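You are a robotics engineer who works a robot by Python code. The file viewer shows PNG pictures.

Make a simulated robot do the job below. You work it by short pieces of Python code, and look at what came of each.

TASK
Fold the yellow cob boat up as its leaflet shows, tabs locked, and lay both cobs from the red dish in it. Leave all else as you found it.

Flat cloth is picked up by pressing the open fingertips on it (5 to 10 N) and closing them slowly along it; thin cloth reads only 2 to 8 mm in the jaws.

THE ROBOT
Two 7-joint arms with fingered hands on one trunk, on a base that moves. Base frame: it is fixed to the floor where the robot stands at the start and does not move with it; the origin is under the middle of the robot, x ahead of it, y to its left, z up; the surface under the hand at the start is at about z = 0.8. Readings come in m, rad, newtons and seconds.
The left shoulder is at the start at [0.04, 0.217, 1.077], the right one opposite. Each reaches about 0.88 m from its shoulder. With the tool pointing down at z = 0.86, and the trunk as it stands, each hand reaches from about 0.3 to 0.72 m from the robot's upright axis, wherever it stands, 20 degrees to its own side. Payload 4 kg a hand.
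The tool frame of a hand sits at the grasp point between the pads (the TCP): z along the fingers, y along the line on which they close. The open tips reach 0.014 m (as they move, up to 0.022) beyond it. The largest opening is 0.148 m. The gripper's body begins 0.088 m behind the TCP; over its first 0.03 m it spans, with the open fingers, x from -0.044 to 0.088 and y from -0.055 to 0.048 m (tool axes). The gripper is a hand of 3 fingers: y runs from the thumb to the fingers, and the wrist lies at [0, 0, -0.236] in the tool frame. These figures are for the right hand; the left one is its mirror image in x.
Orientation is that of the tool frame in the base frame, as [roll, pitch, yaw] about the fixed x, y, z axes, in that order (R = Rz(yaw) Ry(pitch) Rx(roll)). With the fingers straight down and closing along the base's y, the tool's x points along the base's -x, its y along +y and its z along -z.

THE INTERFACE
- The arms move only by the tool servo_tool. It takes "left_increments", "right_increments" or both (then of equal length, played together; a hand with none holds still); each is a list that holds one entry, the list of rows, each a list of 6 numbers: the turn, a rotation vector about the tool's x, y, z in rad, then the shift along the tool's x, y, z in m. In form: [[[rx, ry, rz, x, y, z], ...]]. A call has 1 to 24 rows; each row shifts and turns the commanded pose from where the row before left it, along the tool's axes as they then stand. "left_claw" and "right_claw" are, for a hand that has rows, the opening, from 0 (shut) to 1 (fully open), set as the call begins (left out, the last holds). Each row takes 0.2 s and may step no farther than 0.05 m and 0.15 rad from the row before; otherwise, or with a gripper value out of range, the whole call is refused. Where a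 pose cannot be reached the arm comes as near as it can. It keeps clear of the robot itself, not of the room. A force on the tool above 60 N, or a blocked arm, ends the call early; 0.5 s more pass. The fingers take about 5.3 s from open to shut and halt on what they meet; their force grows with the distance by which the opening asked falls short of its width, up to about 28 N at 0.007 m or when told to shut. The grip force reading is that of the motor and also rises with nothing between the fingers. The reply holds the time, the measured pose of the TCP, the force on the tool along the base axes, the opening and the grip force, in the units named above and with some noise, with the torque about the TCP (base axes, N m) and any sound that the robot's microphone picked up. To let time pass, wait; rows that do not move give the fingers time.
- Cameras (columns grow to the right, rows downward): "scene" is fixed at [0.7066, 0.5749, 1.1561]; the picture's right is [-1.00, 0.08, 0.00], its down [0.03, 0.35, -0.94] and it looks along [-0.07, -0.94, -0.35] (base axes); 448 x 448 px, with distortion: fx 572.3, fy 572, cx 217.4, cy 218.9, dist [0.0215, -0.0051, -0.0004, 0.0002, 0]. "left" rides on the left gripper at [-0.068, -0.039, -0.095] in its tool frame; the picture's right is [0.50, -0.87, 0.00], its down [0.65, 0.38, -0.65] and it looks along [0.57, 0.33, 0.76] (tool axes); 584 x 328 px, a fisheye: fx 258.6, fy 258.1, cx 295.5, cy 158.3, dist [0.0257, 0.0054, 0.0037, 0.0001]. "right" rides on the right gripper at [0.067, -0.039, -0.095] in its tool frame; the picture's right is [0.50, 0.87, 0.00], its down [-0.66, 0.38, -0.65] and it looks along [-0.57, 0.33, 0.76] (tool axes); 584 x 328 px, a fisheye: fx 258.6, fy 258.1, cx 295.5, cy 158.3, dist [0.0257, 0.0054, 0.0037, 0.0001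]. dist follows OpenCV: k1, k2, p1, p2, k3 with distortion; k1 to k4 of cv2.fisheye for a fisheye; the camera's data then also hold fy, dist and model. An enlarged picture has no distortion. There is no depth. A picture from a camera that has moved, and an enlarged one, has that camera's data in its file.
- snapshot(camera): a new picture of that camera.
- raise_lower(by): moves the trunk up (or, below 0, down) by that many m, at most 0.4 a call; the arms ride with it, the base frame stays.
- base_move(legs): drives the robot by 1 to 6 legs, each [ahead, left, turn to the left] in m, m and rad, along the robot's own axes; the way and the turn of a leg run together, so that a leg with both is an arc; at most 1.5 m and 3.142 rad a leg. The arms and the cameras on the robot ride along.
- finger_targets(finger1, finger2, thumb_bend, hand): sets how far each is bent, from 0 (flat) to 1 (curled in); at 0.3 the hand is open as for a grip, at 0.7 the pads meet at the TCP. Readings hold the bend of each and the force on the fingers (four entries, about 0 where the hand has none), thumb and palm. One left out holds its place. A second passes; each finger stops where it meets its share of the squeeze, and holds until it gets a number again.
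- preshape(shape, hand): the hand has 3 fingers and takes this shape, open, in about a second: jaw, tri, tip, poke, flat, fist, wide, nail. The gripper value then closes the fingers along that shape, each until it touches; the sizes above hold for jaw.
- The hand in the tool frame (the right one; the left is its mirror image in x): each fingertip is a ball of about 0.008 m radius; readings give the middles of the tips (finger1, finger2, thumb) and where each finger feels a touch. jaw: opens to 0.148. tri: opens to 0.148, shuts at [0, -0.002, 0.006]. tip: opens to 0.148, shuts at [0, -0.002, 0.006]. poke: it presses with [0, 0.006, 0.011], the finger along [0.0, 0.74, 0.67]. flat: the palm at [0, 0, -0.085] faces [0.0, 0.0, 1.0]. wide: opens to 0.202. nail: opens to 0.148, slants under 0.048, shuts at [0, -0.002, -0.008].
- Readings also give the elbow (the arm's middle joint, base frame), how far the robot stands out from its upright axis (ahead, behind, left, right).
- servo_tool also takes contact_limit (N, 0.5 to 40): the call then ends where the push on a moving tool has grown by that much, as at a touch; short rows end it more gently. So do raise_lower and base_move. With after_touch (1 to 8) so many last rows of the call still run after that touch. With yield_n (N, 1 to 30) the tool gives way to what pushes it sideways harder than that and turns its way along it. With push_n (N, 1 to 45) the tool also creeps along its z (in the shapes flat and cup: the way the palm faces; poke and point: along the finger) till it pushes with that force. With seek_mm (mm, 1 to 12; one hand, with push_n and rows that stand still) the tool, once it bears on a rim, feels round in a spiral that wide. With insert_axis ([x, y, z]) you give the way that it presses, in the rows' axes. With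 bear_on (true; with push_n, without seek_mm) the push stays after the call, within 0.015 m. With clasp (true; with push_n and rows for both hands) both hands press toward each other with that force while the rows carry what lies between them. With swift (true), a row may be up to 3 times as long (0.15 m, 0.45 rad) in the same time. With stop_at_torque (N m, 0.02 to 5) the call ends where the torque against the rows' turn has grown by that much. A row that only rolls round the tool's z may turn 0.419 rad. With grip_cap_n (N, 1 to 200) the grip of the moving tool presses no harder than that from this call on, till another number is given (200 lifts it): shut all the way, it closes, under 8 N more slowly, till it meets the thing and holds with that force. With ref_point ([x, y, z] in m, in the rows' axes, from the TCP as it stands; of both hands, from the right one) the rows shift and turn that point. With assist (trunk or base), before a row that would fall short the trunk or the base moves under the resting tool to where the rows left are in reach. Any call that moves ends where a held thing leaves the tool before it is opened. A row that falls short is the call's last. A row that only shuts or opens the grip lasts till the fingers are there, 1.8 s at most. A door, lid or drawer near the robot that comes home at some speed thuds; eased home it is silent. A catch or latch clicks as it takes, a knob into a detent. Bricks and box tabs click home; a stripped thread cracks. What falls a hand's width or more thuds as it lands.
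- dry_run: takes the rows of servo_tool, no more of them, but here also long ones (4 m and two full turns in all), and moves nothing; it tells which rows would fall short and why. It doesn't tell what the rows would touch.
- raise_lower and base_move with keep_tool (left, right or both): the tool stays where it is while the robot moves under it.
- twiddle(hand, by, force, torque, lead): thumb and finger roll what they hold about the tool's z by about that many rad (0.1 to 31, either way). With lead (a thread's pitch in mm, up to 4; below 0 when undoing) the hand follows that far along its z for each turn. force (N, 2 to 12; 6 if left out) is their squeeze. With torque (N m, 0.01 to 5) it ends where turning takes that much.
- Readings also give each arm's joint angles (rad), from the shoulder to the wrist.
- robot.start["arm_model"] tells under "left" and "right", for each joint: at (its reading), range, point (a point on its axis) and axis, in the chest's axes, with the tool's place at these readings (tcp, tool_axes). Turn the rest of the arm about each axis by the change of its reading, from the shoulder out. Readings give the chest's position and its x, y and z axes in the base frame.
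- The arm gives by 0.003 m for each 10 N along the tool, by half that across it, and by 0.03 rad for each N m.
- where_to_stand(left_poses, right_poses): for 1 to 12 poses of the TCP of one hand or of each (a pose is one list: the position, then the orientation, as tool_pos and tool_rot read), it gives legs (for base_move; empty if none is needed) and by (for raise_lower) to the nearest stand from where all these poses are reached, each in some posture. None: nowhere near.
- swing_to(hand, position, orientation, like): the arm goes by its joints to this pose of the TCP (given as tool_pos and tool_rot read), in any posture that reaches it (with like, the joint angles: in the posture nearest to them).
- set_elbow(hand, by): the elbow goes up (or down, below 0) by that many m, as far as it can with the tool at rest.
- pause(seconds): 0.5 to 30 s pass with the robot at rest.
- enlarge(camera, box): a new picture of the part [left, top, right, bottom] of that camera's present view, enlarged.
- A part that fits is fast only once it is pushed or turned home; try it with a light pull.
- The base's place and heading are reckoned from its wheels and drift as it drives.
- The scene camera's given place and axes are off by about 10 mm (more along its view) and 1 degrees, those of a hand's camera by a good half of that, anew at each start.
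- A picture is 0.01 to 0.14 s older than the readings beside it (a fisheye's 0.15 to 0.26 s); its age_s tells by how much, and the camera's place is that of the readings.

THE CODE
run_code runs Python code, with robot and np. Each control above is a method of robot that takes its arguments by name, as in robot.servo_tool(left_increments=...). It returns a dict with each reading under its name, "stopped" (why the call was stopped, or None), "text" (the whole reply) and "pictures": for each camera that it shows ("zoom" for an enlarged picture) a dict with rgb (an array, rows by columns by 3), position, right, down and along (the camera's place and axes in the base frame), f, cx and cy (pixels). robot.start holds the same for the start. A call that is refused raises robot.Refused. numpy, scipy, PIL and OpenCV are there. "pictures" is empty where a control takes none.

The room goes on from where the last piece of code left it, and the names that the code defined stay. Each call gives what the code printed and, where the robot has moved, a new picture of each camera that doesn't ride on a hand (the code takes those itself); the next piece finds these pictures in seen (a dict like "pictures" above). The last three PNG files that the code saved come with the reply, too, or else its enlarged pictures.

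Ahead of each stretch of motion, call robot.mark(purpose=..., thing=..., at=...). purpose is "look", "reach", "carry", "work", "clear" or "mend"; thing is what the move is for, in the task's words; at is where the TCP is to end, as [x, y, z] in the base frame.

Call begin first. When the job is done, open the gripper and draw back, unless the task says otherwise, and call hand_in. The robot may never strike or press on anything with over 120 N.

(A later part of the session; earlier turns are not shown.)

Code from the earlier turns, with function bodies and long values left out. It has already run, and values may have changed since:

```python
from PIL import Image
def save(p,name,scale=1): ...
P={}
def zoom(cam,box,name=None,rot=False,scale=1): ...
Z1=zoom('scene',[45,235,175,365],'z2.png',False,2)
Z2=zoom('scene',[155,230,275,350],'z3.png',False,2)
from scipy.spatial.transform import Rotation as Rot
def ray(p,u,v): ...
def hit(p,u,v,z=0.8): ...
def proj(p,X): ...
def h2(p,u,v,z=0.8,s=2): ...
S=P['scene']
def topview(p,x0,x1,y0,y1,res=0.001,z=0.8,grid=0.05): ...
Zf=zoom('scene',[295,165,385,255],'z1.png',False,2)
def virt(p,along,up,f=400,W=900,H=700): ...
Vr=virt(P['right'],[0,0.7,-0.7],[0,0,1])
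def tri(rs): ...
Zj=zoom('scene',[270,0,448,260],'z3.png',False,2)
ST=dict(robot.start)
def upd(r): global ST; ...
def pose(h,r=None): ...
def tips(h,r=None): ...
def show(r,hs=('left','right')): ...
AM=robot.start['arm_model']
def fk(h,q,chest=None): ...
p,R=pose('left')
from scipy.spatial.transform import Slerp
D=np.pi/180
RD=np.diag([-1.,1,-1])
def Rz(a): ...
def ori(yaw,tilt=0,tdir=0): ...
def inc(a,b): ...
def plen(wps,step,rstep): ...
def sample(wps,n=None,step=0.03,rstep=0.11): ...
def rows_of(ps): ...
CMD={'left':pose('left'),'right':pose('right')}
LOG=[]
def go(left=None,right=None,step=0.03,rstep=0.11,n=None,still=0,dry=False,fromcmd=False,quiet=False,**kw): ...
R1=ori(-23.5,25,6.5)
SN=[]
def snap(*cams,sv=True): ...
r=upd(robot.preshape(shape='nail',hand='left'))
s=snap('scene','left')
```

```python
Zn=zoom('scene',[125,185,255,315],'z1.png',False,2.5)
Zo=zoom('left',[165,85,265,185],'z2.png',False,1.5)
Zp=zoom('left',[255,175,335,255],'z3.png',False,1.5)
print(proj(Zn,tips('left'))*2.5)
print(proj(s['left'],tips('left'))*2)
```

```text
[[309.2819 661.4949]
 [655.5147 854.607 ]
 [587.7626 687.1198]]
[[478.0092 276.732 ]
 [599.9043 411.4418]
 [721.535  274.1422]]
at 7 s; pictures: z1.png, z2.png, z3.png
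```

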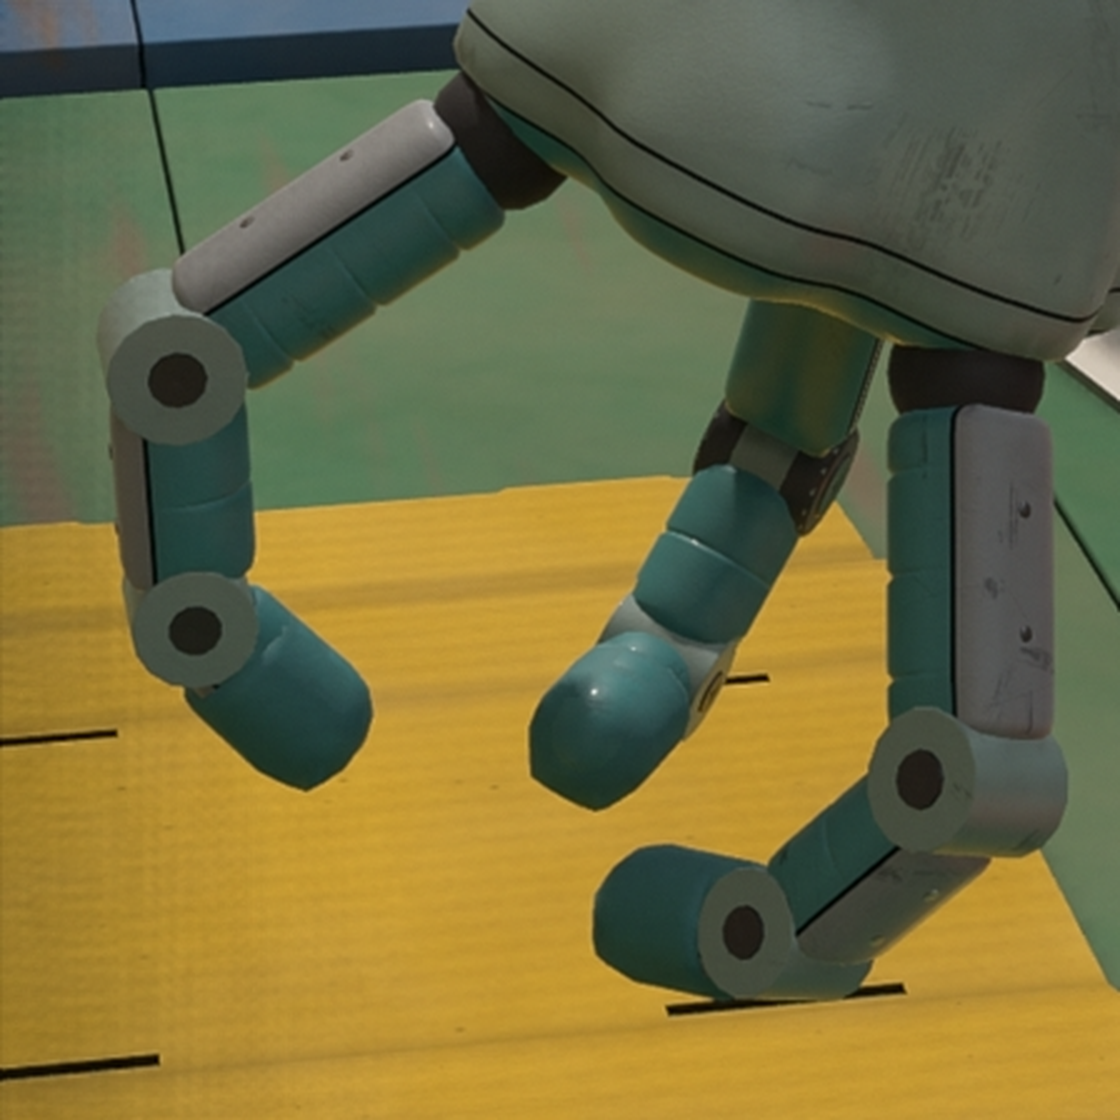

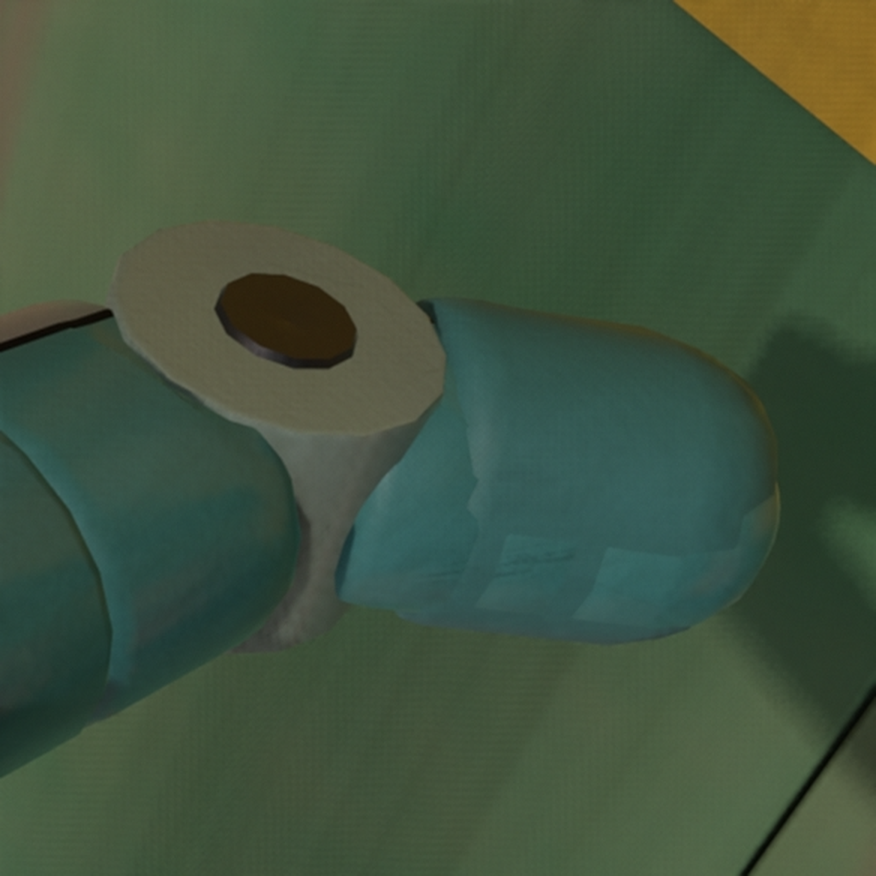

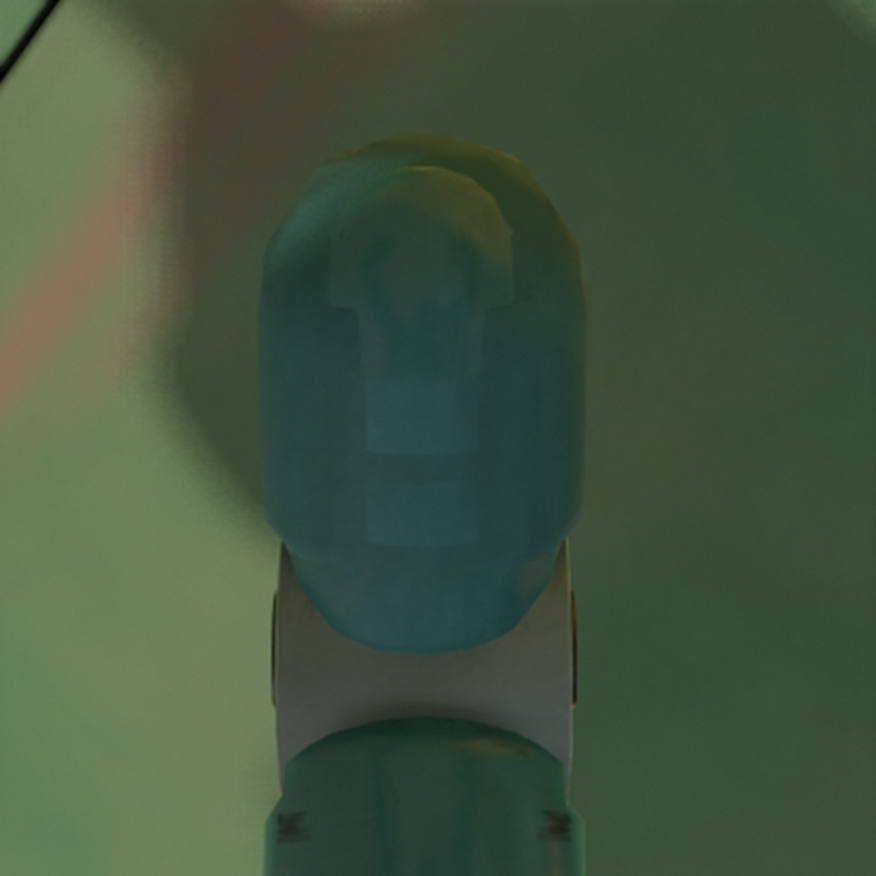

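```python
Zq=zoom('scene',[135,240,180,285],'z1.png',False,2.5); print(Zq['f'])
Zr=zoom('left',[120,0,250,130],'z2.png',False,1.5)
save(SN[1]['left'],'z3.png',2)
```

```text
5699.1
at 7 s; pictures: z1.png, z2.png, z3.png
```

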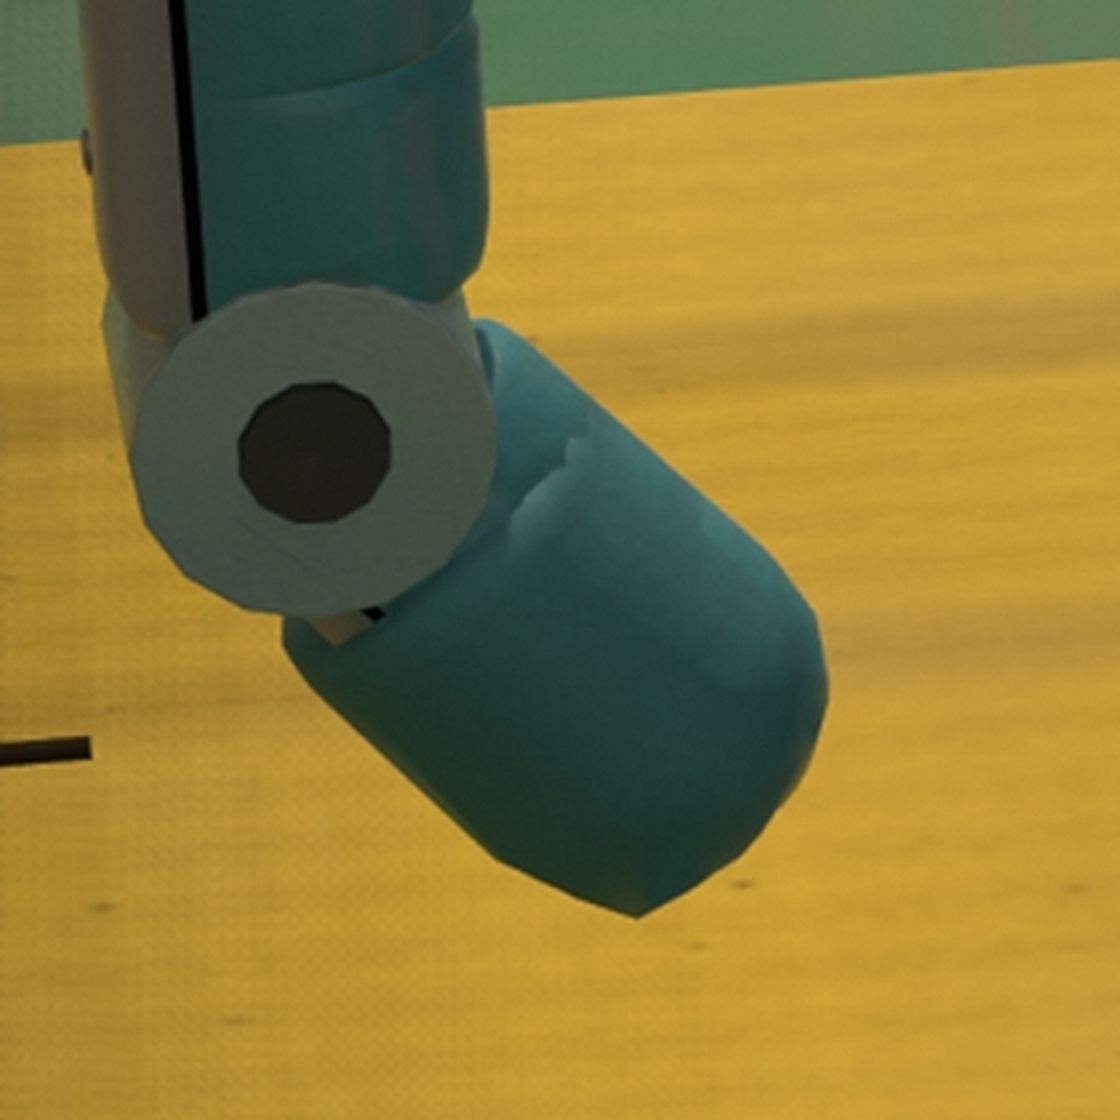

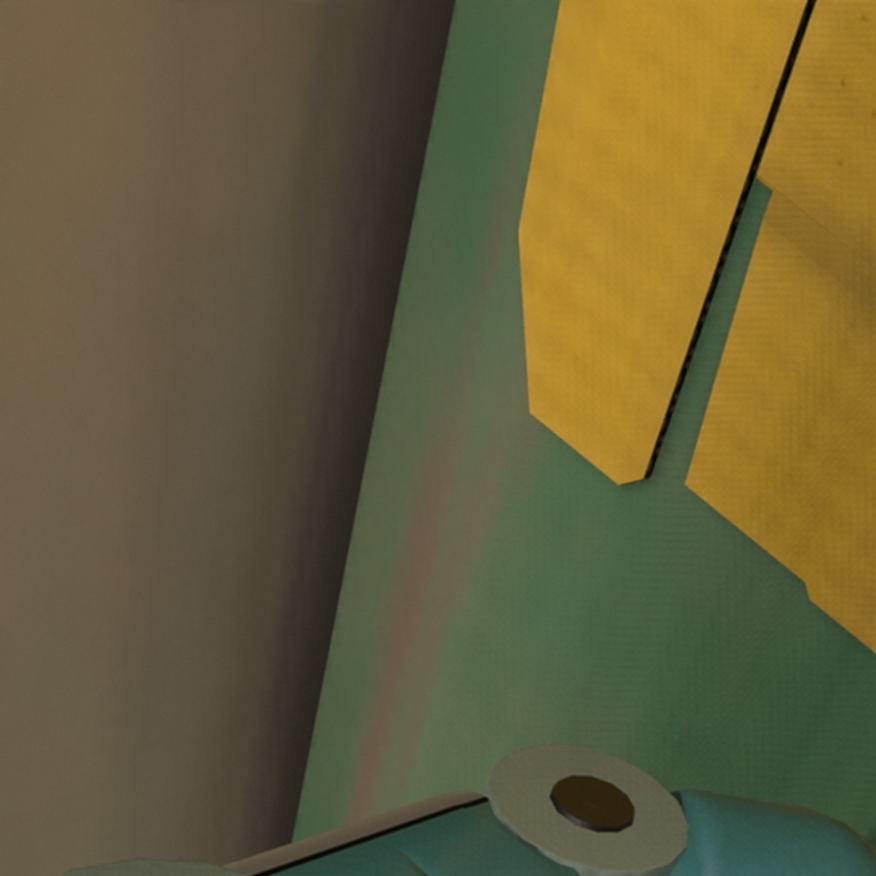

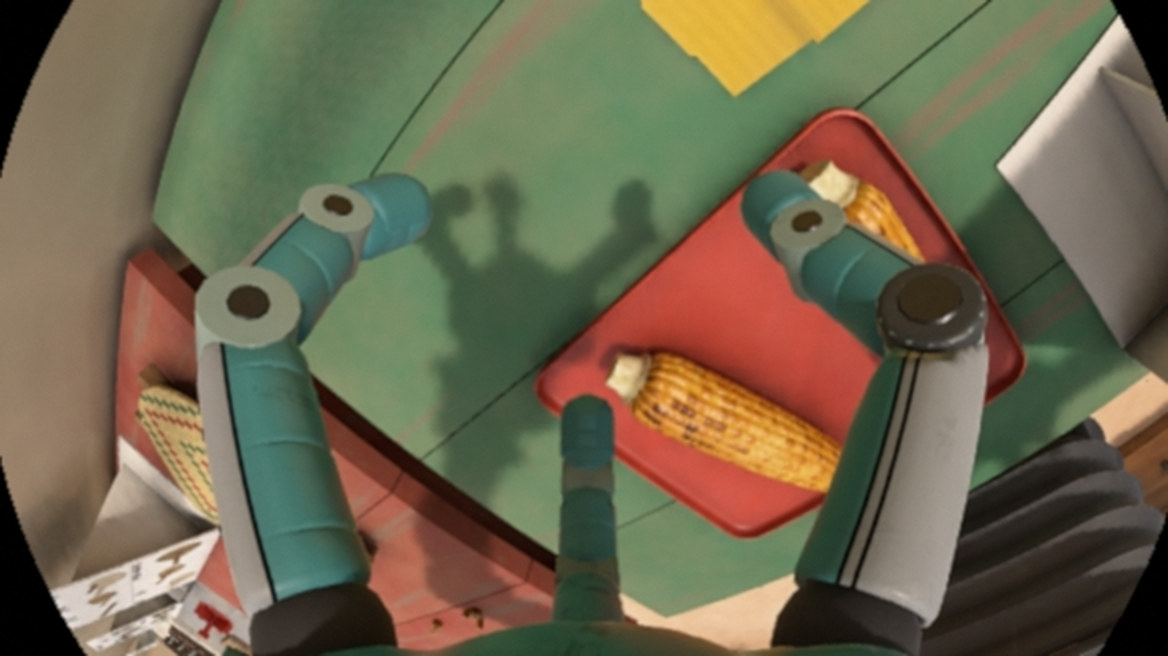

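```python
from scipy.optimize import least_squares
CAL={c:np.zeros(6) for c in['left','right','scene']}
def cor(p,c,x=None):
    x=CAL[c] if x is None else x
    q=dict(p); M=np.array([p['right'],p['down'],p['along']]).T
    q['position']=p['position']+M@x[:3]; M=M@Rot.from_rotvec(x[3:]).as_matrix()
    q['right'],q['down'],q['along']=M.T; return q
def px(u,v,s): return ((u+.5)/s-.5,(v+.5)/s-.5)
L0,L1,L2,R0=SN[0]['left'],SN[1]['left'],SN[2]['left'],SN[0]['right']
FE=[ # dz, observations
(0.0015,[('scene',Z2,px(843,786,2)),('left',L1,px(735,96,2)),('left',L2,px(806,414,2))]),
(0.0015,[('scene',Z2,px(805,639,2)),('left',L1,px(820,42,2))]),
(0.003,[('left',L1,px(997,165,2)),('left',L2,px(1114,444,2))]),
(0.003,[('scene',S,px(892,538,2)),('left',L0,px(1025,187,2)),('left',L1,px(1123,347,2)),('right',R0,px(672,117,2))]),
(0.0015,[('scene',Z1,px(325,823,2)),('left',Zr,px(685,485,1.5))]),
(0.0015,[('scene',Z1,px(118,873,2)),('left',Zr,px(530,412,1.5))]),
(0.0015,[('scene',Z1,px(62,795,2)),('left',Zr,px(519,232,1.5))]),
(0.0015,[('scene',Z1,px(250,859,2)),('left',Zr,px(620,485,1.5))]),
(0.0015,[('scene',Z2,px(354,540,2)),('left',L2,px(867,128,2))]),
(0.0015,[('scene',Z2,px(560,520,2)),('left',L2,px(942,202,2))]),
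(0.0,[('left',L0,px(553,459,2)),('left',L1,px(667,617,2))]),
(0.0015,[('scene',Z2,px(470,833,2)),('left',L2,px(695,329,2)),('left',L1,px(643,9,2))]),
(0.0015,[('scene',Z2,px(668,813,2)),('left',L2,px(753,376,2)),('left',L1,px(689,54,2))])]
t0=tips('left',SN[0]['left']['st']);t2=tips('left',SN[2]['left']['st']);tr=tips('right',SN[0]['left']['st'])
KN=[('left',Zo,px(620,485,1.5),t2[0]),('left',Zp,px(422,305,1.5),t2[1]),('left',L2,px(706,276,2),t2[2]),
('left',L0,px(287,163,2),t0[0]),('left',L0,px(588,470,2),t0[1]),('left',L0,px(886,160,2),t0[2]),
('scene',Zq,px(640,700,2.5),t2[0]),('scene',Zn,px(597,730,2.5),t2[2]),('scene',Zf,px(395,715,2),t0[0]),('scene',Zf,px(738,255,2),t0[2]),('scene',Zj,px(742,468,2),tr[1]),
('right',R0,px(897,151,2),tr[0]),('right',R0,px(591,468,2),tr[1]),('right',R0,px(286,152,2),tr[2])]
def res(x):
    cal={'left':x[:6],'right':x[6:12],'scene':x[12:18]};zt=x[18];out=[]
    for c,sg in(('left',(0.004,0.008)),('right',(0.004,0.008)),('scene',(0.008,0.013))): out+=list(cal[c][:3]/sg[0])+list(cal[c][3:]/sg[1])
    for i,(dz,ob) in enumerate(FE):
        X=np.r_[x[19+2*i:21+2*i],zt+dz]
        for c,p,uv in ob:
            q=cor(p,c,cal[c]);d=X-q['position'];out+=list(np.cross(d,ray(q,*uv))/(0.0004+(0.002 if c!='scene' else 0.0003)*np.linalg.norm(d)))
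    for c,p,uv,X in KN:
        q=cor(p,c,cal[c]);out+=list(np.cross(X-q['position'],ray(q,*uv))/0.0008)
    return np.array(out)
x0=np.r_[np.zeros(18),0.8,np.concatenate([hit(ob[0][1],*ob[0][2])[:2] for dz,ob in FE])]
sol=least_squares(res,x0,loss='soft_l1',x_scale=0.001);x=sol.x
CAL={'left':x[:6],'right':x[6:12],'scene':x[12:18]};ZT=x[18]
print(CAL,ZT,np.sqrt(np.mean(sol.fun**2)),np.abs(sol.fun).max());print(x[19:].reshape(-1,2))
print(np.sqrt(np.diag(np.linalg.inv(sol.jac.T@sol.jac)))[:19])
Image.fromarray(topview(cor(L1,'left'),0.15,1.0,-0.3,0.55,z=ZT)).save('z1.png')
Image.fromarray(topview(cor(S,'scene'),0.15,1.0,-0.55,0.3,z=ZT)).save('z2.png')
```

```text
{'left': array([ 0.0021,  0.0009, -0.0068,  0.0122,  0.0051,  0.0015]), 'right': array([-0.0013, -0.002 , -0.0035,  0.0003, -0.0027, -0.0012]), 'scene': array([-0.0037,  0.0037, -0.0003,  0.0135,  0.0039,  0.0123])} 0.7993465499871467 0.6577675026591638 2.294091896257941
[[ 0.6051 -0.0005]
 [ 0.603  -0.0481]
 [ 0.4998 -0.1001]
 [ 0.3177 -0.1553]
 [ 0.8052  0.0186]
 [ 0.836   0.0295]
 [ 0.8489  0.0059]
 [ 0.8158  0.0276]
 [ 0.6761 -0.0901]
 [ 0.6399 -0.0933]
 [ 0.228   0.3098]
 [ 0.6639  0.0076]
 [ 0.6333  0.0045]]
[0.0008 0.0008 0.0008 0.0049 0.004  0.0026 0.0012 0.001  0.0009 0.0057
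 0.0065 0.0049 0.002  0.002  0.002  0.0032 0.0029 0.002  0.0007]
at 7 s; pictures: z1.png, z2.png
```

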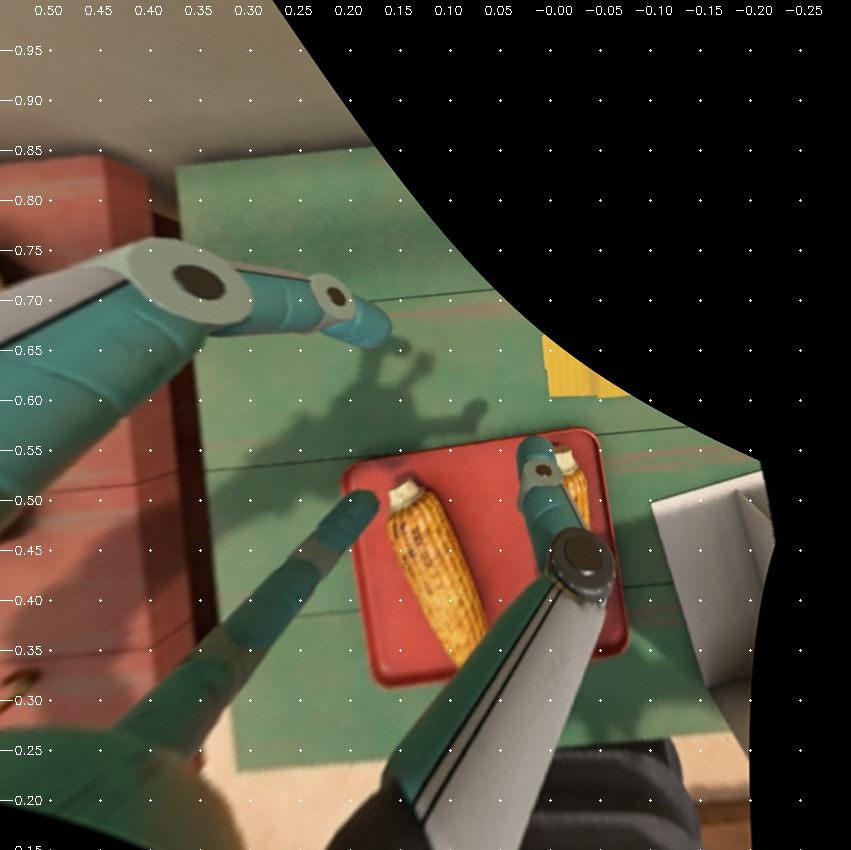

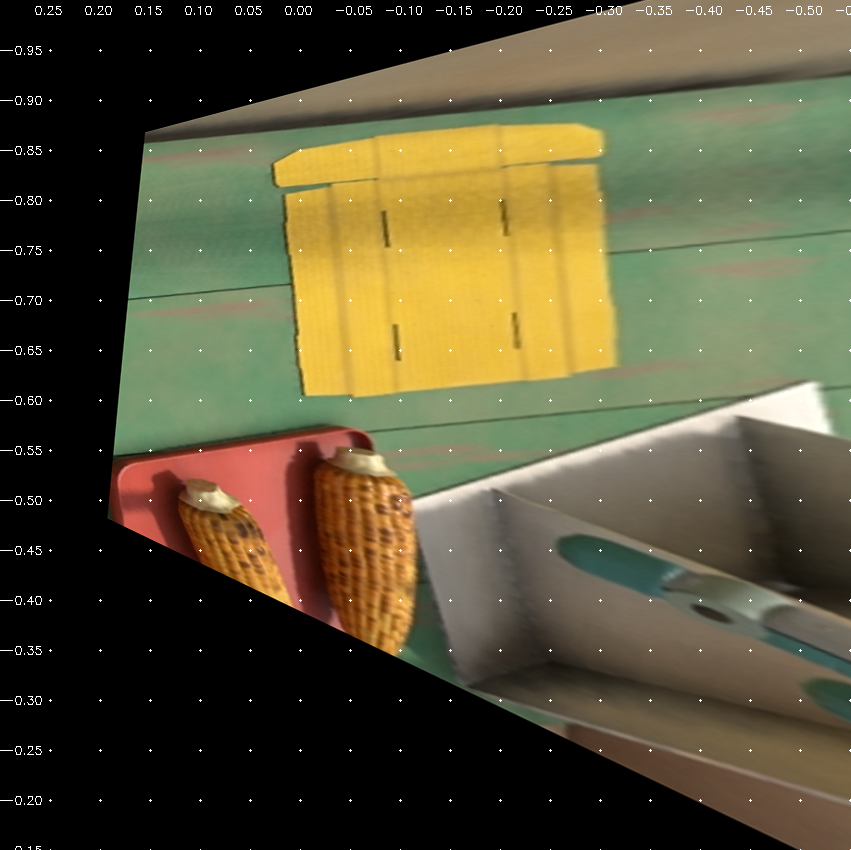

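```python
pts={}
for n,p,u,v in [('earR tip out',Z1,217,94),('earR tip in',Z1,305,87),('earR c',Z1,321,92),('earR taper',Z1,163,138),('end R top',Z1,108,284),('end L top',Z1,60,571),('base R far',Z1,321,262),('base L far',Z1,304,549),
 ('earL taper',Z1,62,795),('earL tip out',Z1,118,873),('earL tip in',Z1,250,859),('earL c',Z1,275,843),('wallL far top',Z1,295,679),('inL far 0',Z1,312,678),('inL far tip',Z1,325,823),('tab1',Z1,494,805),('tab2',Z1,506,810),('tab3',Z1,696,790),('tab4',Z1,707,782),
 ('wallR far top',Z1,322,179),('inR far tip',Z1,354,96),('sRf1',Z1,471,256),('sRf2',Z1,644,241),('sLf1',Z1,478,522),('sLf2',Z1,677,503),
 ('inR near tip',Z2,481,70),('wallR near top',Z2,549,149),('base R near',Z2,587,226),('base L near',Z2,737,518),('wallL near top',Z2,805,639),('inL near tip',Z2,843,786),('sRn1',Z2,262,266),('sRn2',Z2,442,251),('sLn1',Z2,354,540),('sLn2',Z2,560,520),
 ('crease L',Z2,100,575),('dbl L1',Z2,100,698),('dbl L2',Z2,100,722),('crease R',Z2,100,268),('dbl R1',Z2,100,187),('dbl R2',Z2,100,171),('crease end',Z1,303,420),('earL crease',Z1,180,560),('earR crease',Z1,210,274)]:
    pts[n]=h2(cor(p,'scene'),u,v,ZT+0.0015)
sl=np.array([pts[k] for k in pts if k[0]=='s']);c0=sl.mean(0)
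uu=(pts['sRf1']+pts['sLf1']-pts['sRn2']-pts['sLn2']);uu/=np.linalg.norm(uu);vv=np.cross([0,0,1],uu)
print(c0,np.arctan2(uu[1],uu[0])/D)
for k,X in pts.items(): print(k,np.round([(X-c0)@uu*1000,(X-c0)@vv*1000],1))
q=cor(L1,'left')
for n,u,v in [('dish far L',545,370),('dish far R',820,113),('dish right far',862,116),('dish right near',1024,345),('dish near R',1020,378),('dish near L',760,536),('dish left near',725,532),('dish left far',540,398)]: print(n,h2(q,u,v,0.812))
for n,u,v in [('tab farL',155,222),('tab far',222,0),('tab nearL',667,617),('tab near',1160,377)]: print(n,h2(q,u,v,0.8))
```

```text
[ 0.7198 -0.1459  0.8008] 5.4987505798081004
earR tip out [ 132.1 -163. ]
earR tip in [ 111.9 -163.1]
earR c [ 108.2 -159.2]
earR taper [ 143.  -138.5]
end R top [149.7 -60.6]
end L top [149.4  62.8]
base R far [106.  -62.7]
base L far [106.3  63.3]
earL taper [142.9 138.9]
earL tip out [132.3 163.8]
earL tip in [112.  163.9]
earL c [108.3 160. ]
wallL far top [106.6 109.4]
inL far 0 [103.7 109.6]
inL far tip [100.6 155.7]
tab1 [ 73.8 155.8]
tab2 [ 71.9 157.6]
tab3 [ 41.4 157.8]
tab4 [ 39.4 155.7]
wallR far top [ 106.8 -107.3]
inR far tip [ 100.5 -155.1]
sRf1 [ 74.7 -59.3]
sRf2 [ 38.2 -59.5]
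sLf1 [74.9 59.3]
sLf2 [38.5 59.3]
inR near tip [-101.  -155.3]
wallR near top [-106.8 -107.2]
base R near [-106.2  -65.6]
base L near [-105.6   64.8]
wallL near top [-106.3  109.1]
inL near tip [-100.3  155.3]
sRn1 [-38.3 -59.4]
sRn2 [-75.  -59.3]
sLn1 [-38.2  59.4]
sLn2 [-74.9  59.3]
crease L [ 6.7 63.3]
dbl L1 [ 11.  105.1]
dbl L2 [ 11.7 112.7]
crease R [ -6.4 -65. ]
dbl R1 [ -10.6 -106.3]
dbl R2 [ -11.4 -114.9]
crease end [107.8  11. ]
earL crease [128.3  62.9]
earR crease [128.9 -61.3]
dish far L [0.5436 0.1783 0.812 ]
dish far R [ 0.5769 -0.0277  0.812 ]
dish right far [ 0.5646 -0.044   0.812 ]
dish right near [ 0.3859 -0.0759  0.812 ]
dish near R [ 0.3609 -0.0672  0.812 ]
dish near L [0.3282 0.152  0.812 ]
dish left near [0.3486 0.1718 0.812 ]
dish left far [0.5291 0.1967 0.812 ]
tab farL [0.8279 0.3723 0.8   ]
tab far [0.8531 0.175  0.8   ]
tab nearL [0.229  0.3106 0.8   ]
tab near [ 0.255  -0.1904  0.8   ]
at 7 s; pictures: none, as the robot has not moved
```

```python
TA=5.5; RT=Rz(TA*D)
def T(X,Y,z): return RT@np.array([X,Y,z],float)
def iT(p): return np.asarray(p)@RT
def ik(h,p,R,q0,chest=None,w=0.003):
    rg=np.array(AM[h]['range']); q0=np.clip(q0,rg[:,0]+1e-3,rg[:,1]-1e-3)
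    def f(q):
        a,Ra,_=fk(h,q,chest); return np.r_[a+np.array([0.005,0,-0.002])-p,0.3*Rot.from_matrix(Ra@R.T).as_rotvec(),w*(q-q0)]
    s=least_squares(f,q0,bounds=(rg[:,0],rg[:,1])); return s.x,np.linalg.norm(s.fun[:6])
def segd(a,b,c,d,n=25):
    A=np.linspace(a,b,n);B=np.linspace(c,d,n);return np.min(np.linalg.norm(A[:,None]-B[None],axis=-1))
# stand: top corners
q=cor(S,'scene'); c1=h2(q,438,406,0.802); c2=np.array([0.4998,-0.1001,0.802]); c3=np.array([0.3177,-0.1553,0.802])
e=(c1-c2)/np.linalg.norm(c1-c2); d=ray(q,237,66); t=((c1-q['position'])@e)/(d@e); topR=q['position']+t*d; topL=topR+(c2-c1)
print('stand',iT(c1),iT(c2),iT(c3),iT(topL),iT(topR))
X,e_=tri([(cor(L0,'left')['position'],ray(cor(L0,'left'),518/2,487/2)),(cor(R0,'right')['position'],ray(Vr,428,208))]);print('red top corner',iT(X),e_)
for Xr,Yr,psi,Yb in [(-0.02,0.12,33,0.10),(-0.02,0.10,32,0.09),(-0.02,0.08,30,0.09),(-0.02,0.12,36,0.09),(-0.02,0.08,33,0.07)]:
    ch=(T(Xr,Yr,1.0754)+Rz((TA-psi)*D)@[0.006,-0.001,0],Rz((TA-psi)*D))
    ql,el=ik('left',T(0.735,Yb+0.04,0.801),ori(TA-30,4,TA+180),np.array([1.6,0.5,-1.8,0.6,-2,1.8,-1.4]),ch)
    pl=fk('left',ql,ch)[2]
    print(Xr,Yr,psi,Yb,'L',ql,round(el,4),'dist',np.linalg.norm(pl[5]-pl[1]))
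    for tilt,td in[(20,0),(30,0),(30,15)]:
        qr,er=ik('right',T(0.545,Yb,0.815),ori(TA+30,tilt,TA+td),np.array([1.7,-0.1,-1.3,0.9,-2,1.5,1.5]),ch)
        pr=fk('right',qr,ch)[2]
        print('   R',tilt,td,qr,round(er,4),'elbow',iT(pr[3]),'wrist',iT(pr[5]),'stand',round(segd(pr[3],pr[5],topL,topR),3),'arms',round(min(segd(pr[3],pr[5],pl[3],pl[5]),segd(pr[3],pr[5],pl[1],pl[3])),3))
```

```text
stand [ 0.5667 -0.5614  0.802 ] [ 0.4879 -0.1475  0.802 ] [ 0.3014 -0.185   0.802 ] [ 0.4496 -0.1548  1.064 ] [ 0.5284 -0.5687  1.064 ]
red top corner [0.2531 0.3318 0.8147] [0.0004415450023253572, 0.0004415450023252354]
-0.02 0.12 33 0.1 L [ 1.5687  0.6188 -1.8057  0.6285 -1.907   1.8048 -2.0904] 0.0001 dist 0.6306561812106172
   R 20 0 [ 1.4633 -0.4014 -1.5735  1.1089 -2.4318  1.5892  1.5435] 0.0127 elbow [ 0.2599 -0.1173  1.0429] wrist [0.449  0.0884 1.0373] stand 0.167 arms 0.182
   R 30 0 [ 1.5183 -0.3842 -1.7075  1.2437 -2.4691  1.4314  1.8123] 0.0001 elbow [ 0.2602 -0.1245  1.0565] wrist [0.4223 0.1004 1.0212] stand 0.172 arms 0.175
   R 30 15 [ 1.4599 -0.3104 -1.6282  1.2776 -2.4291  1.3565  1.7746] 0.0001 elbow [ 0.255  -0.1502  1.0387] wrist [0.4263 0.0699 1.0212] stand 0.16 arms 0.204
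-0.02 0.1 32 0.09 L [ 1.5673  0.6065 -1.8065  0.6116 -1.9067  1.8077 -2.1136] 0.0001 dist 0.6317993467950409
   R 20 0 [ 1.4627 -0.4014 -1.5733  1.1131 -2.4395  1.5956  1.5619] 0.0135 elbow [ 0.264  -0.1324  1.0427] wrist [0.4486 0.0773 1.0372] stand 0.156 arms 0.177
   R 30 0 [ 1.5202 -0.3898 -1.7102  1.2403 -2.4734  1.44    1.8285] 0.0001 elbow [ 0.2646 -0.1375  1.0571] wrist [0.4223 0.0904 1.0212] stand 0.163 arms 0.169
   R 30 15 [ 1.4613 -0.3144 -1.6305  1.2783 -2.4384  1.3649  1.7948] 0.0001 elbow [ 0.26   -0.1639  1.0391] wrist [0.4263 0.0599 1.0212] stand 0.15 arms 0.198
-0.02 0.08 30 0.09 L [ 1.5635  0.5785 -1.808   0.5693 -1.9064  1.8152 -2.1656] 0.0001 dist 0.6344701687202372
   R 20 0 [ 1.4616 -0.4014 -1.573   1.1199 -2.4536  1.6072  1.5976] 0.0155 elbow [ 0.2719 -0.1423  1.0424] wrist [0.4476 0.0749 1.0371] stand 0.148 arms 0.167
   R 30 0 [ 1.5173 -0.4014 -1.7077  1.2297 -2.4912  1.4647  1.8513] 0.0001 elbow [ 0.2729 -0.1431  1.0563] wrist [0.4222 0.0904 1.0212] stand 0.156 arms 0.156
   R 30 15 [ 1.4641 -0.3238 -1.6352  1.2757 -2.4548  1.3809  1.8327] 0.0001 elbow [ 0.2695 -0.1706  1.0401] wrist [0.4263 0.0599 1.0212] stand 0.144 arms 0.186
-0.02 0.12 36 0.09 L [ 1.5787  0.7063 -1.8075  0.7259 -1.9088  1.7893 -2.0227] 0.0 dist 0.6232140084164877
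   R 20 0 [ 1.457  -0.4014 -1.5721  1.1385 -2.425   1.5615  1.5313] 0.0222 elbow [ 0.2469 -0.1315  1.0409] wrist [0.4407 0.0698 1.0362] stand 0.164 arms 0.204
   R 30 0 [ 1.4117 -0.4014 -1.5824  1.2273 -2.6243  1.5349  1.6633] 0.0028 elbow [ 0.2453 -0.1303  1.026 ] wrist [0.4202 0.0875 1.0208] stand 0.179 arms 0.19
   R 30 15 [ 1.4575 -0.348  -1.6279  1.2386 -2.4009  1.333   1.7276] 0.0001 elbow [ 0.2434 -0.1507  1.0385] wrist [0.4263 0.0599 1.0212] stand 0.162 arms 0.217
-0.02 0.08 33 0.07 L [ 1.5722  0.6466 -1.808   0.6581 -1.9069  1.8001 -2.0872] 0.0001 dist 0.628550356438276
   R 20 0 [ 1.4593 -0.4014 -1.5725  1.1303 -2.44    1.5852  1.5653] 0.0186 elbow [ 0.2598 -0.1572  1.0416] wrist [0.4445 0.0524 1.0367] stand 0.143 arms 0.187
   R 30 0 [ 1.4439 -0.4014 -1.6198  1.2255 -2.5945  1.5293  1.7332] 0.0005 elbow [ 0.2592 -0.1568  1.0353] wrist [0.4219 0.0698 1.0211] stand 0.157 arms 0.174
   R 30 15 [ 1.4608 -0.3349 -1.6316  1.26   -2.4294  1.3571  1.7824] 0.0001 elbow [ 0.2566 -0.1813  1.0392] wrist [0.4263 0.0399 1.0212] stand 0.141 arms 0.203
at 7 s; pictures: none, as the robot has not moved
```

```python
def leg(to,head):
    x,y,h=ST['robot x, y, heading'];th=head-h
    d=(Rz(-h)@np.array([to[0]-x,to[1]-y,0]))[:2]
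    V=np.array([[np.sin(th)/th,-(1-np.cos(th))/th],[(1-np.cos(th))/th,np.sin(th)/th]]) if abs(th)>1e-6 else np.eye(2)
    return [float(v) for v in np.linalg.solve(V,d)]+[float(th)]
lg=leg(T(-0.02,0.08,0),(TA-33)*D);print(lg)
robot.mark(purpose='reach',thing='yellow cob boat',at=[0.70,-0.01,0.87])
r=upd(robot.base_move(legs=[lg],keep_tool='left'));show(r);print(r['robot x, y, heading'],r['chest position'],r['stands out'])
s=snap('scene','left','right')
```

```text
[-0.04363692338259938, 0.06968712048095958, -0.4799655442984406]
t 11.1 stopped: None
left pos [0.7018, -0.0028, 0.8714] rot [2.917, 0.379, 2.693] F [0.6, -1.0, -0.3] w 0.0467 gf 0.1 ff [0.0, 0.0, 0.0, 0.0, 0.1, 0.1] bend [0.62, 0.62, 0.51]
  tips(tool) [[-0.0256, 0.0147, -0.0085], [0.0261, 0.0144, -0.0087], [-0.0001, -0.0302, -0.0083]] elbow [0.4703, 0.235, 1.1252] q [1.752, 0.496, -1.885, 1.265, -2.246, 1.553, -1.138]
right pos [0.1696, -0.253, 1.0022] rot [3.14, -0.003, 2.671] F [0.6, 0.0, -0.8] w 0.1483 gf 0.0 ff [0.0, 0.0, 0.1, 0.0, 0.0, 0.1] bend [0.3, 0.3, 0.3]
  tips(tool) [[0.0712, 0.0409, 0.0062], [-0.0712, 0.0407, 0.0056], [0.0001, -0.0823, 0.0063]] elbow [0.036, -0.4735, 1.1315] q [1.717, 0.806, -1.073, 2.316, -2.044, 2.492, 2.22]
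[-0.0281, 0.0713, -0.472] [-0.0221, 0.0753, 1.0757] [0.735, 0.276, 0.442, 0.537]
snap 3
at 11 s; pictures: scene, scene.png, left.png, right.png
```

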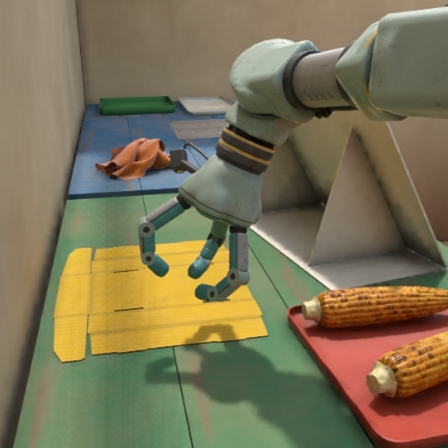

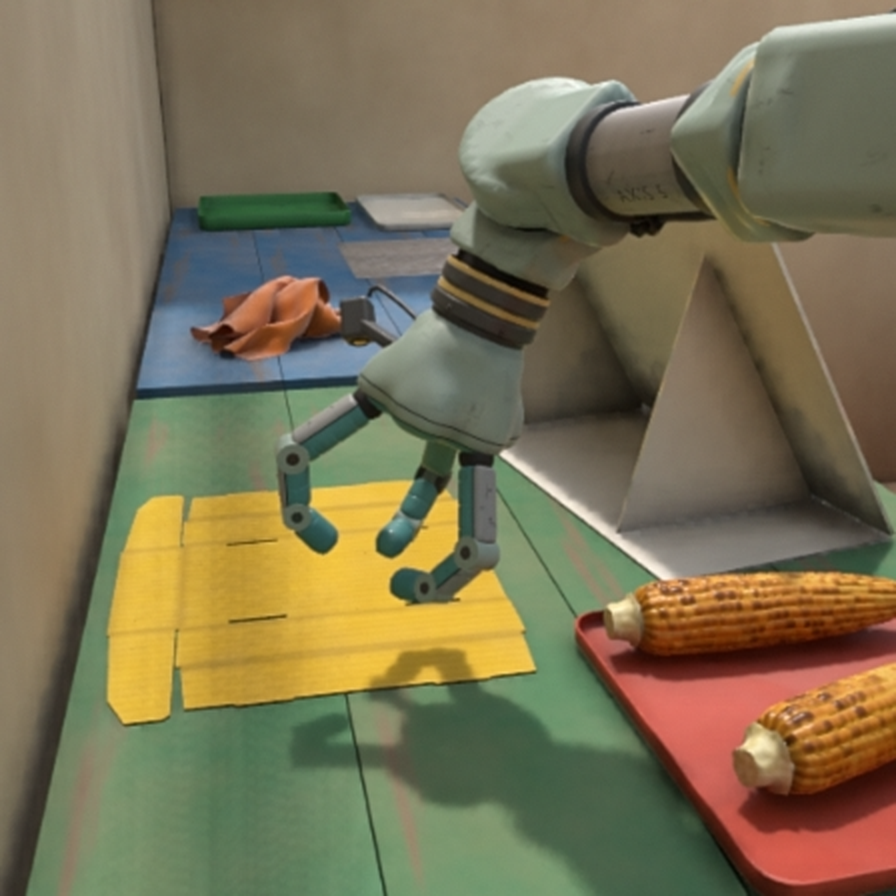

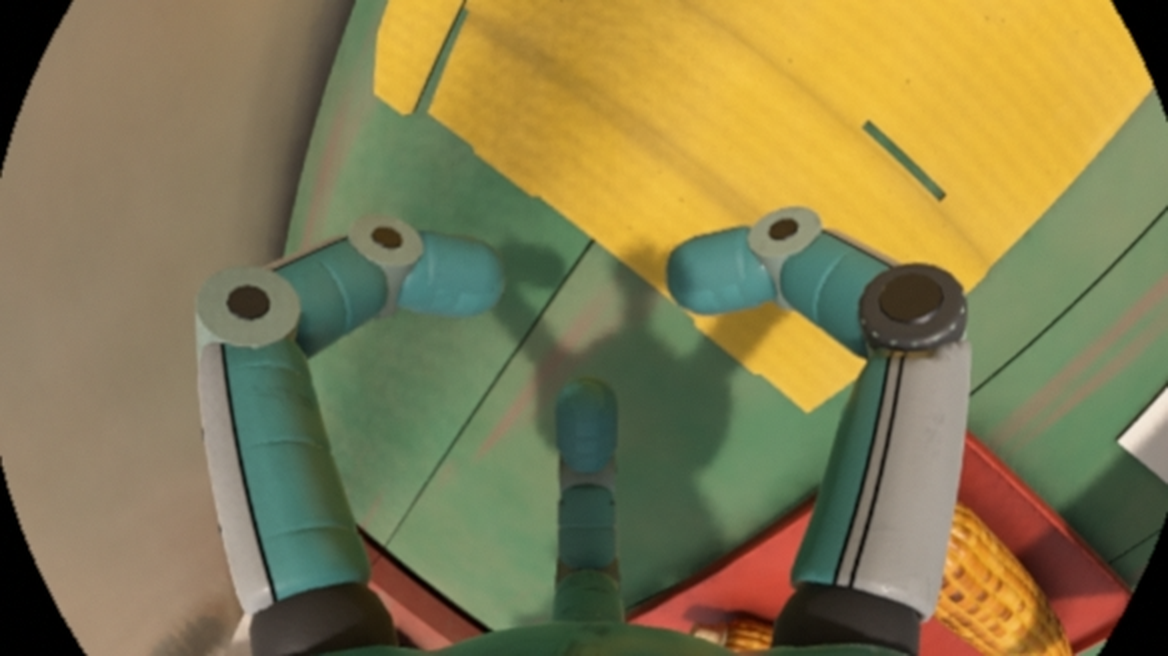

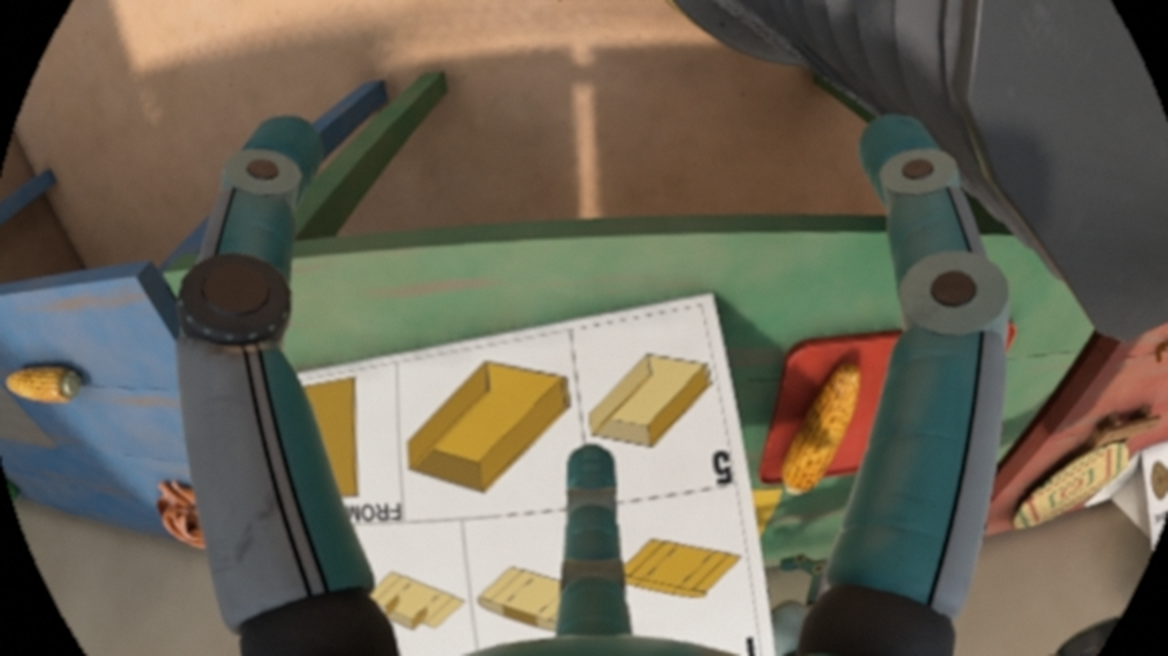

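```python
print({k:v for k,v in s['scene'].items() if k not in('rgb','st')})
print(r['text'])
print(s['left']['position'],L2['position'],s['left']['along'],L2['along'])
Zs=zoom('right',[230,260,310,328],'z1.png',True,1.5)
Zn2=zoom('scene',[125,185,255,315],'z2.png',False,2.5)
print(proj(cor(Zn2,'scene'),tips('left'))*2.5)
L3=s['left']
for a,b in [((806,414),(808,412)),((1114,444),(1117,440)),((867,128),(866,124)),((942,202),(942,197))]:
    print(h2(cor(L2,'left'),*a,0.801),h2(cor(L3,'left'),*b,0.801))
```

```text
{'position': array([0.7066, 0.5749, 1.1561]), 'right': array([-0.9969,  0.0782,  0.    ]), 'down': array([ 0.0271,  0.3459, -0.9379]), 'along': array([-0.0734, -0.935 , -0.347 ]), 'f': 572.3, 'cx': 217.4, 'cy': 218.9, 'fy': 572.0, 'dist': array([ 0.0215, -0.0051, -0.0004,  0.0002,  0.    ]), 'model': 'radial', 'age_s': 0.083}
clock: 11.1
left_tool_pos: [0.7018, -0.0028, 0.8714]
left_tool_rot: [2.917, 0.379, 2.693]
left_ft_force: [0.6, -1.0, -0.3]
left_wrist_torque: [-0.02, -0.05, 0.01]
left_grip_width: 0.0467
left_finger_force: 0.1
left_shape: nail
left_bend: [0.62, 0.62, 0.51]
left_finger forces: [0.0, 0.0, 0.0, 0.0, 0.1, 0.1]
left_fingertips: [[-0.0256, 0.0147, -0.0085], [0.0261, 0.0144, -0.0087], [-0.0001, -0.0302, -0.0083]]
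left_joint angles: [1.752, 0.496, -1.885, 1.265, -2.246, 1.553, -1.138]
left_elbow: [0.4703, 0.235, 1.1252]
right_tool_pos: [0.1696, -0.253, 1.0022]
right_tool_rot: [3.14, -0.003, 2.671]
right_ft_force: [0.6, 0.0, -0.8]
right_wrist_torque: [-0.01, 0.01, -0.01]
right_grip_width: 0.1483
right_finger_force: 0.0
right_shape: jaw
right_bend: [0.3, 0.3, 0.3]
right_finger forces: [0.0, 0.0, 0.1, 0.0, 0.0, 0.1]
right_fingertips: [[0.0712, 0.0409, 0.0062], [-0.0712, 0.0407, 0.0056], [0.0001, -0.0823, 0.0063]]
right_joint angles: [1.717, 0.806, -1.073, 2.316, -2.044, 2.492, 2.22]
right_elbow: [0.036, -0.4735, 1.1315]
trunk travel left (down, up): [-0.246, 0.26]
robot x, y, heading: [-0.0281, 0.0713, -0.472]
stands out: [0.735, 0.276, 0.442, 0.537]
chest position: [-0.0221, 0.0753, 1.0757]
chest axes: [[0.8916, -0.4527, -0.0045], [0.4527, 0.8916, 0.0004], [0.0038, -0.0024, 1.0]]
[ 0.703  -0.0703  0.9737] [ 0.7047 -0.0778  0.9744] [-0.0405  0.5598 -0.8276] [-0.0371  0.5654 -0.8239]
[[314.704  725.256 ]
 [668.4366 916.0937]
 [596.4643 746.2544]]
[ 0.6063 -0.0013  0.801 ] [0.6049 0.0029 0.801 ]
[ 0.501  -0.1004  0.801 ] [ 0.5007 -0.0969  0.801 ]
[ 0.6762 -0.09    0.801 ] [ 0.6756 -0.0844  0.801 ]
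[ 0.6406 -0.0931  0.801 ] [ 0.6403 -0.0881  0.801 ]
at 11 s; pictures: z1.png, z2.png
```

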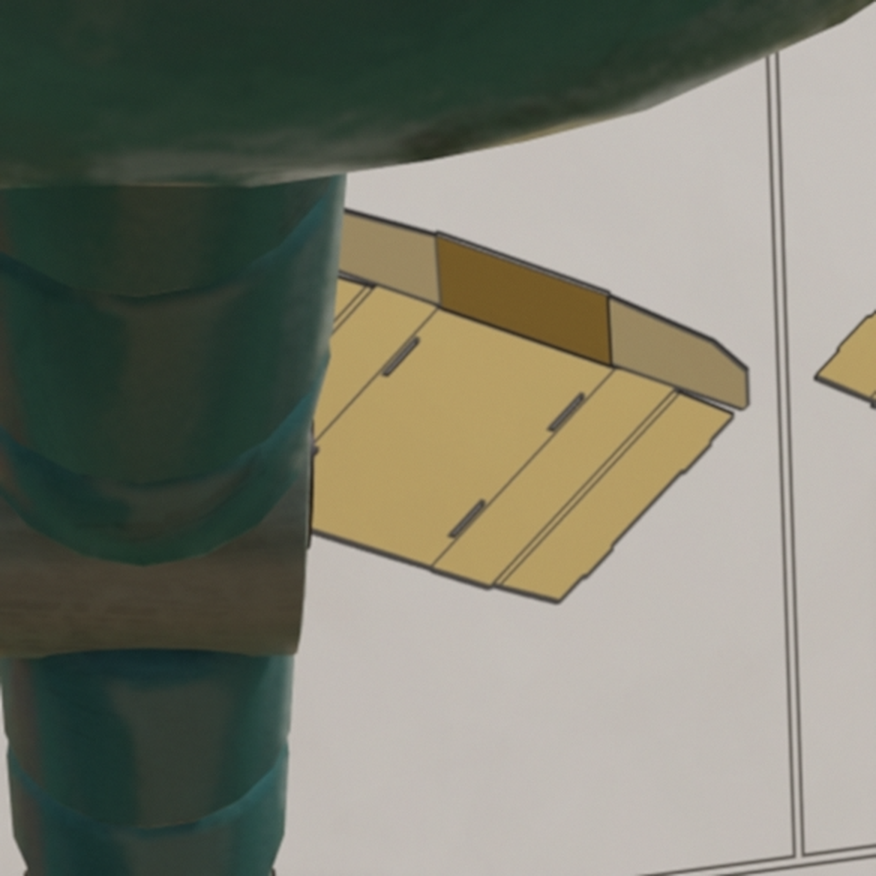

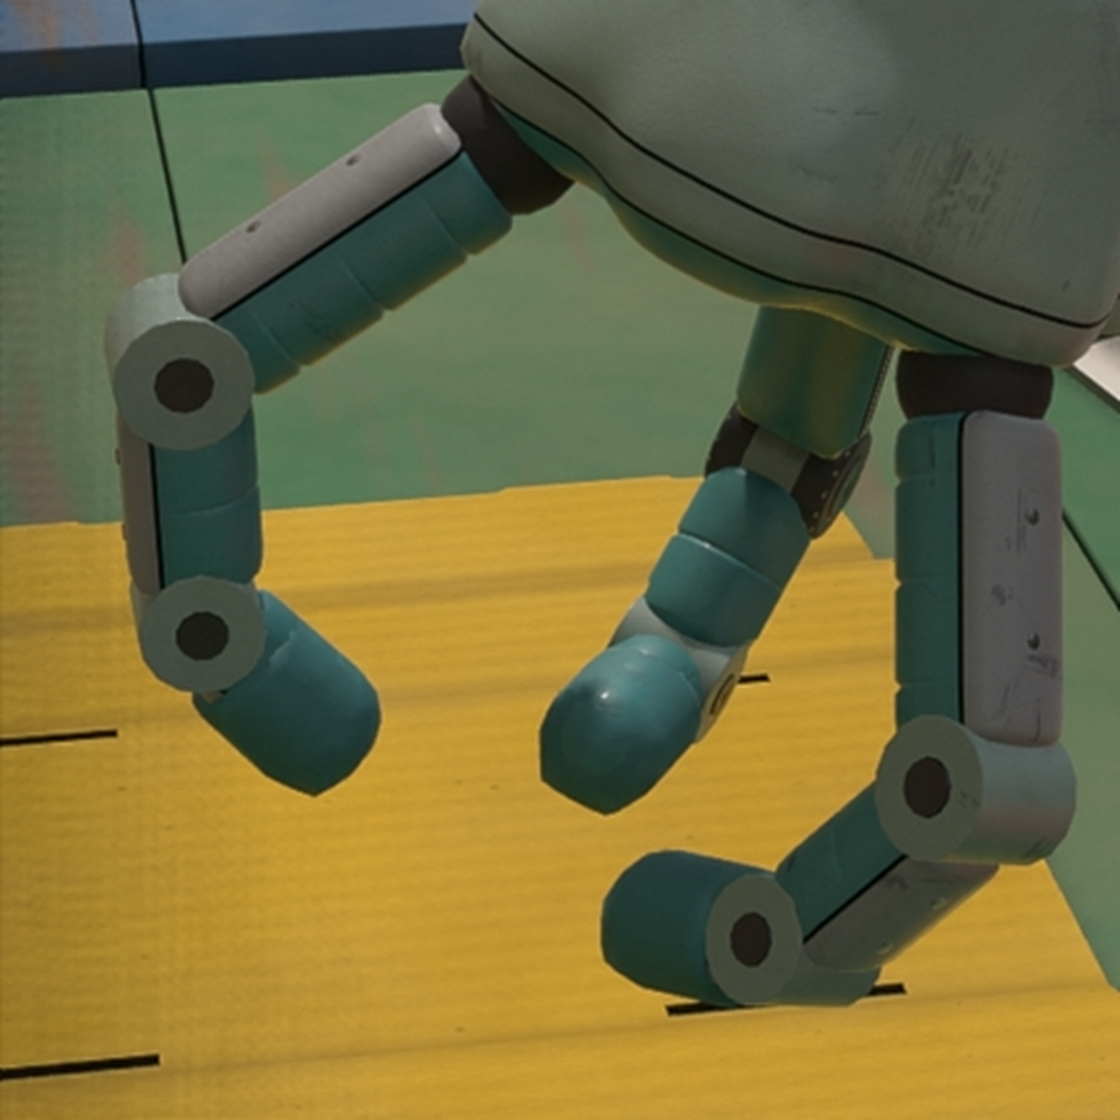

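```python
Ms=np.array([S['right'],S['down'],S['along']]).T
CAL0={k:v.copy() for k,v in CAL.items()}
CAL['scene']=CAL['scene'].copy(); CAL['scene'][:3]+=Ms.T@np.array([-0.0005,0.0045,0])
robot.mark(purpose='reach',thing='red dish',at=[0.607,0.083,0.82])
Rd=ori(-20.8)
go(left=[([0.63,0.07,0.85],ori(-21,3,6.5)),([0.607,0.083,0.82],Rd)],n=12,left_claw=0.75)
print(tips('left'))
s=snap('scene','left')
```

```text
t 14.7 stopped: None
left pos [0.6065, 0.0827, 0.8191] rot [3.138, 0.002, 2.778] F [-0.2, 0.1, 0.5] w 0.1098 gf 0.0 ff [0.1, 0.0, 0.1, 0.0, 0.1, 0.0] bend [0.4, 0.4, 0.41]
  tips(tool) [[-0.0535, 0.0312, 0.0062], [0.0546, 0.0311, 0.0059], [0.0004, -0.0638, 0.006]] elbow [0.4668, 0.321, 1.1026] q [1.695, 0.745, -1.845, 1.464, -1.967, 1.665, -1.269]
  * left joints allow a turn about the tool's z of [1.745, -4.712]
[[0.6676 0.0929 0.8131]
 [0.5665 0.1312 0.8132]
 [0.5835 0.0232 0.8129]]
snap 4
at 15 s; pictures: scene, scene.png, left.png
```

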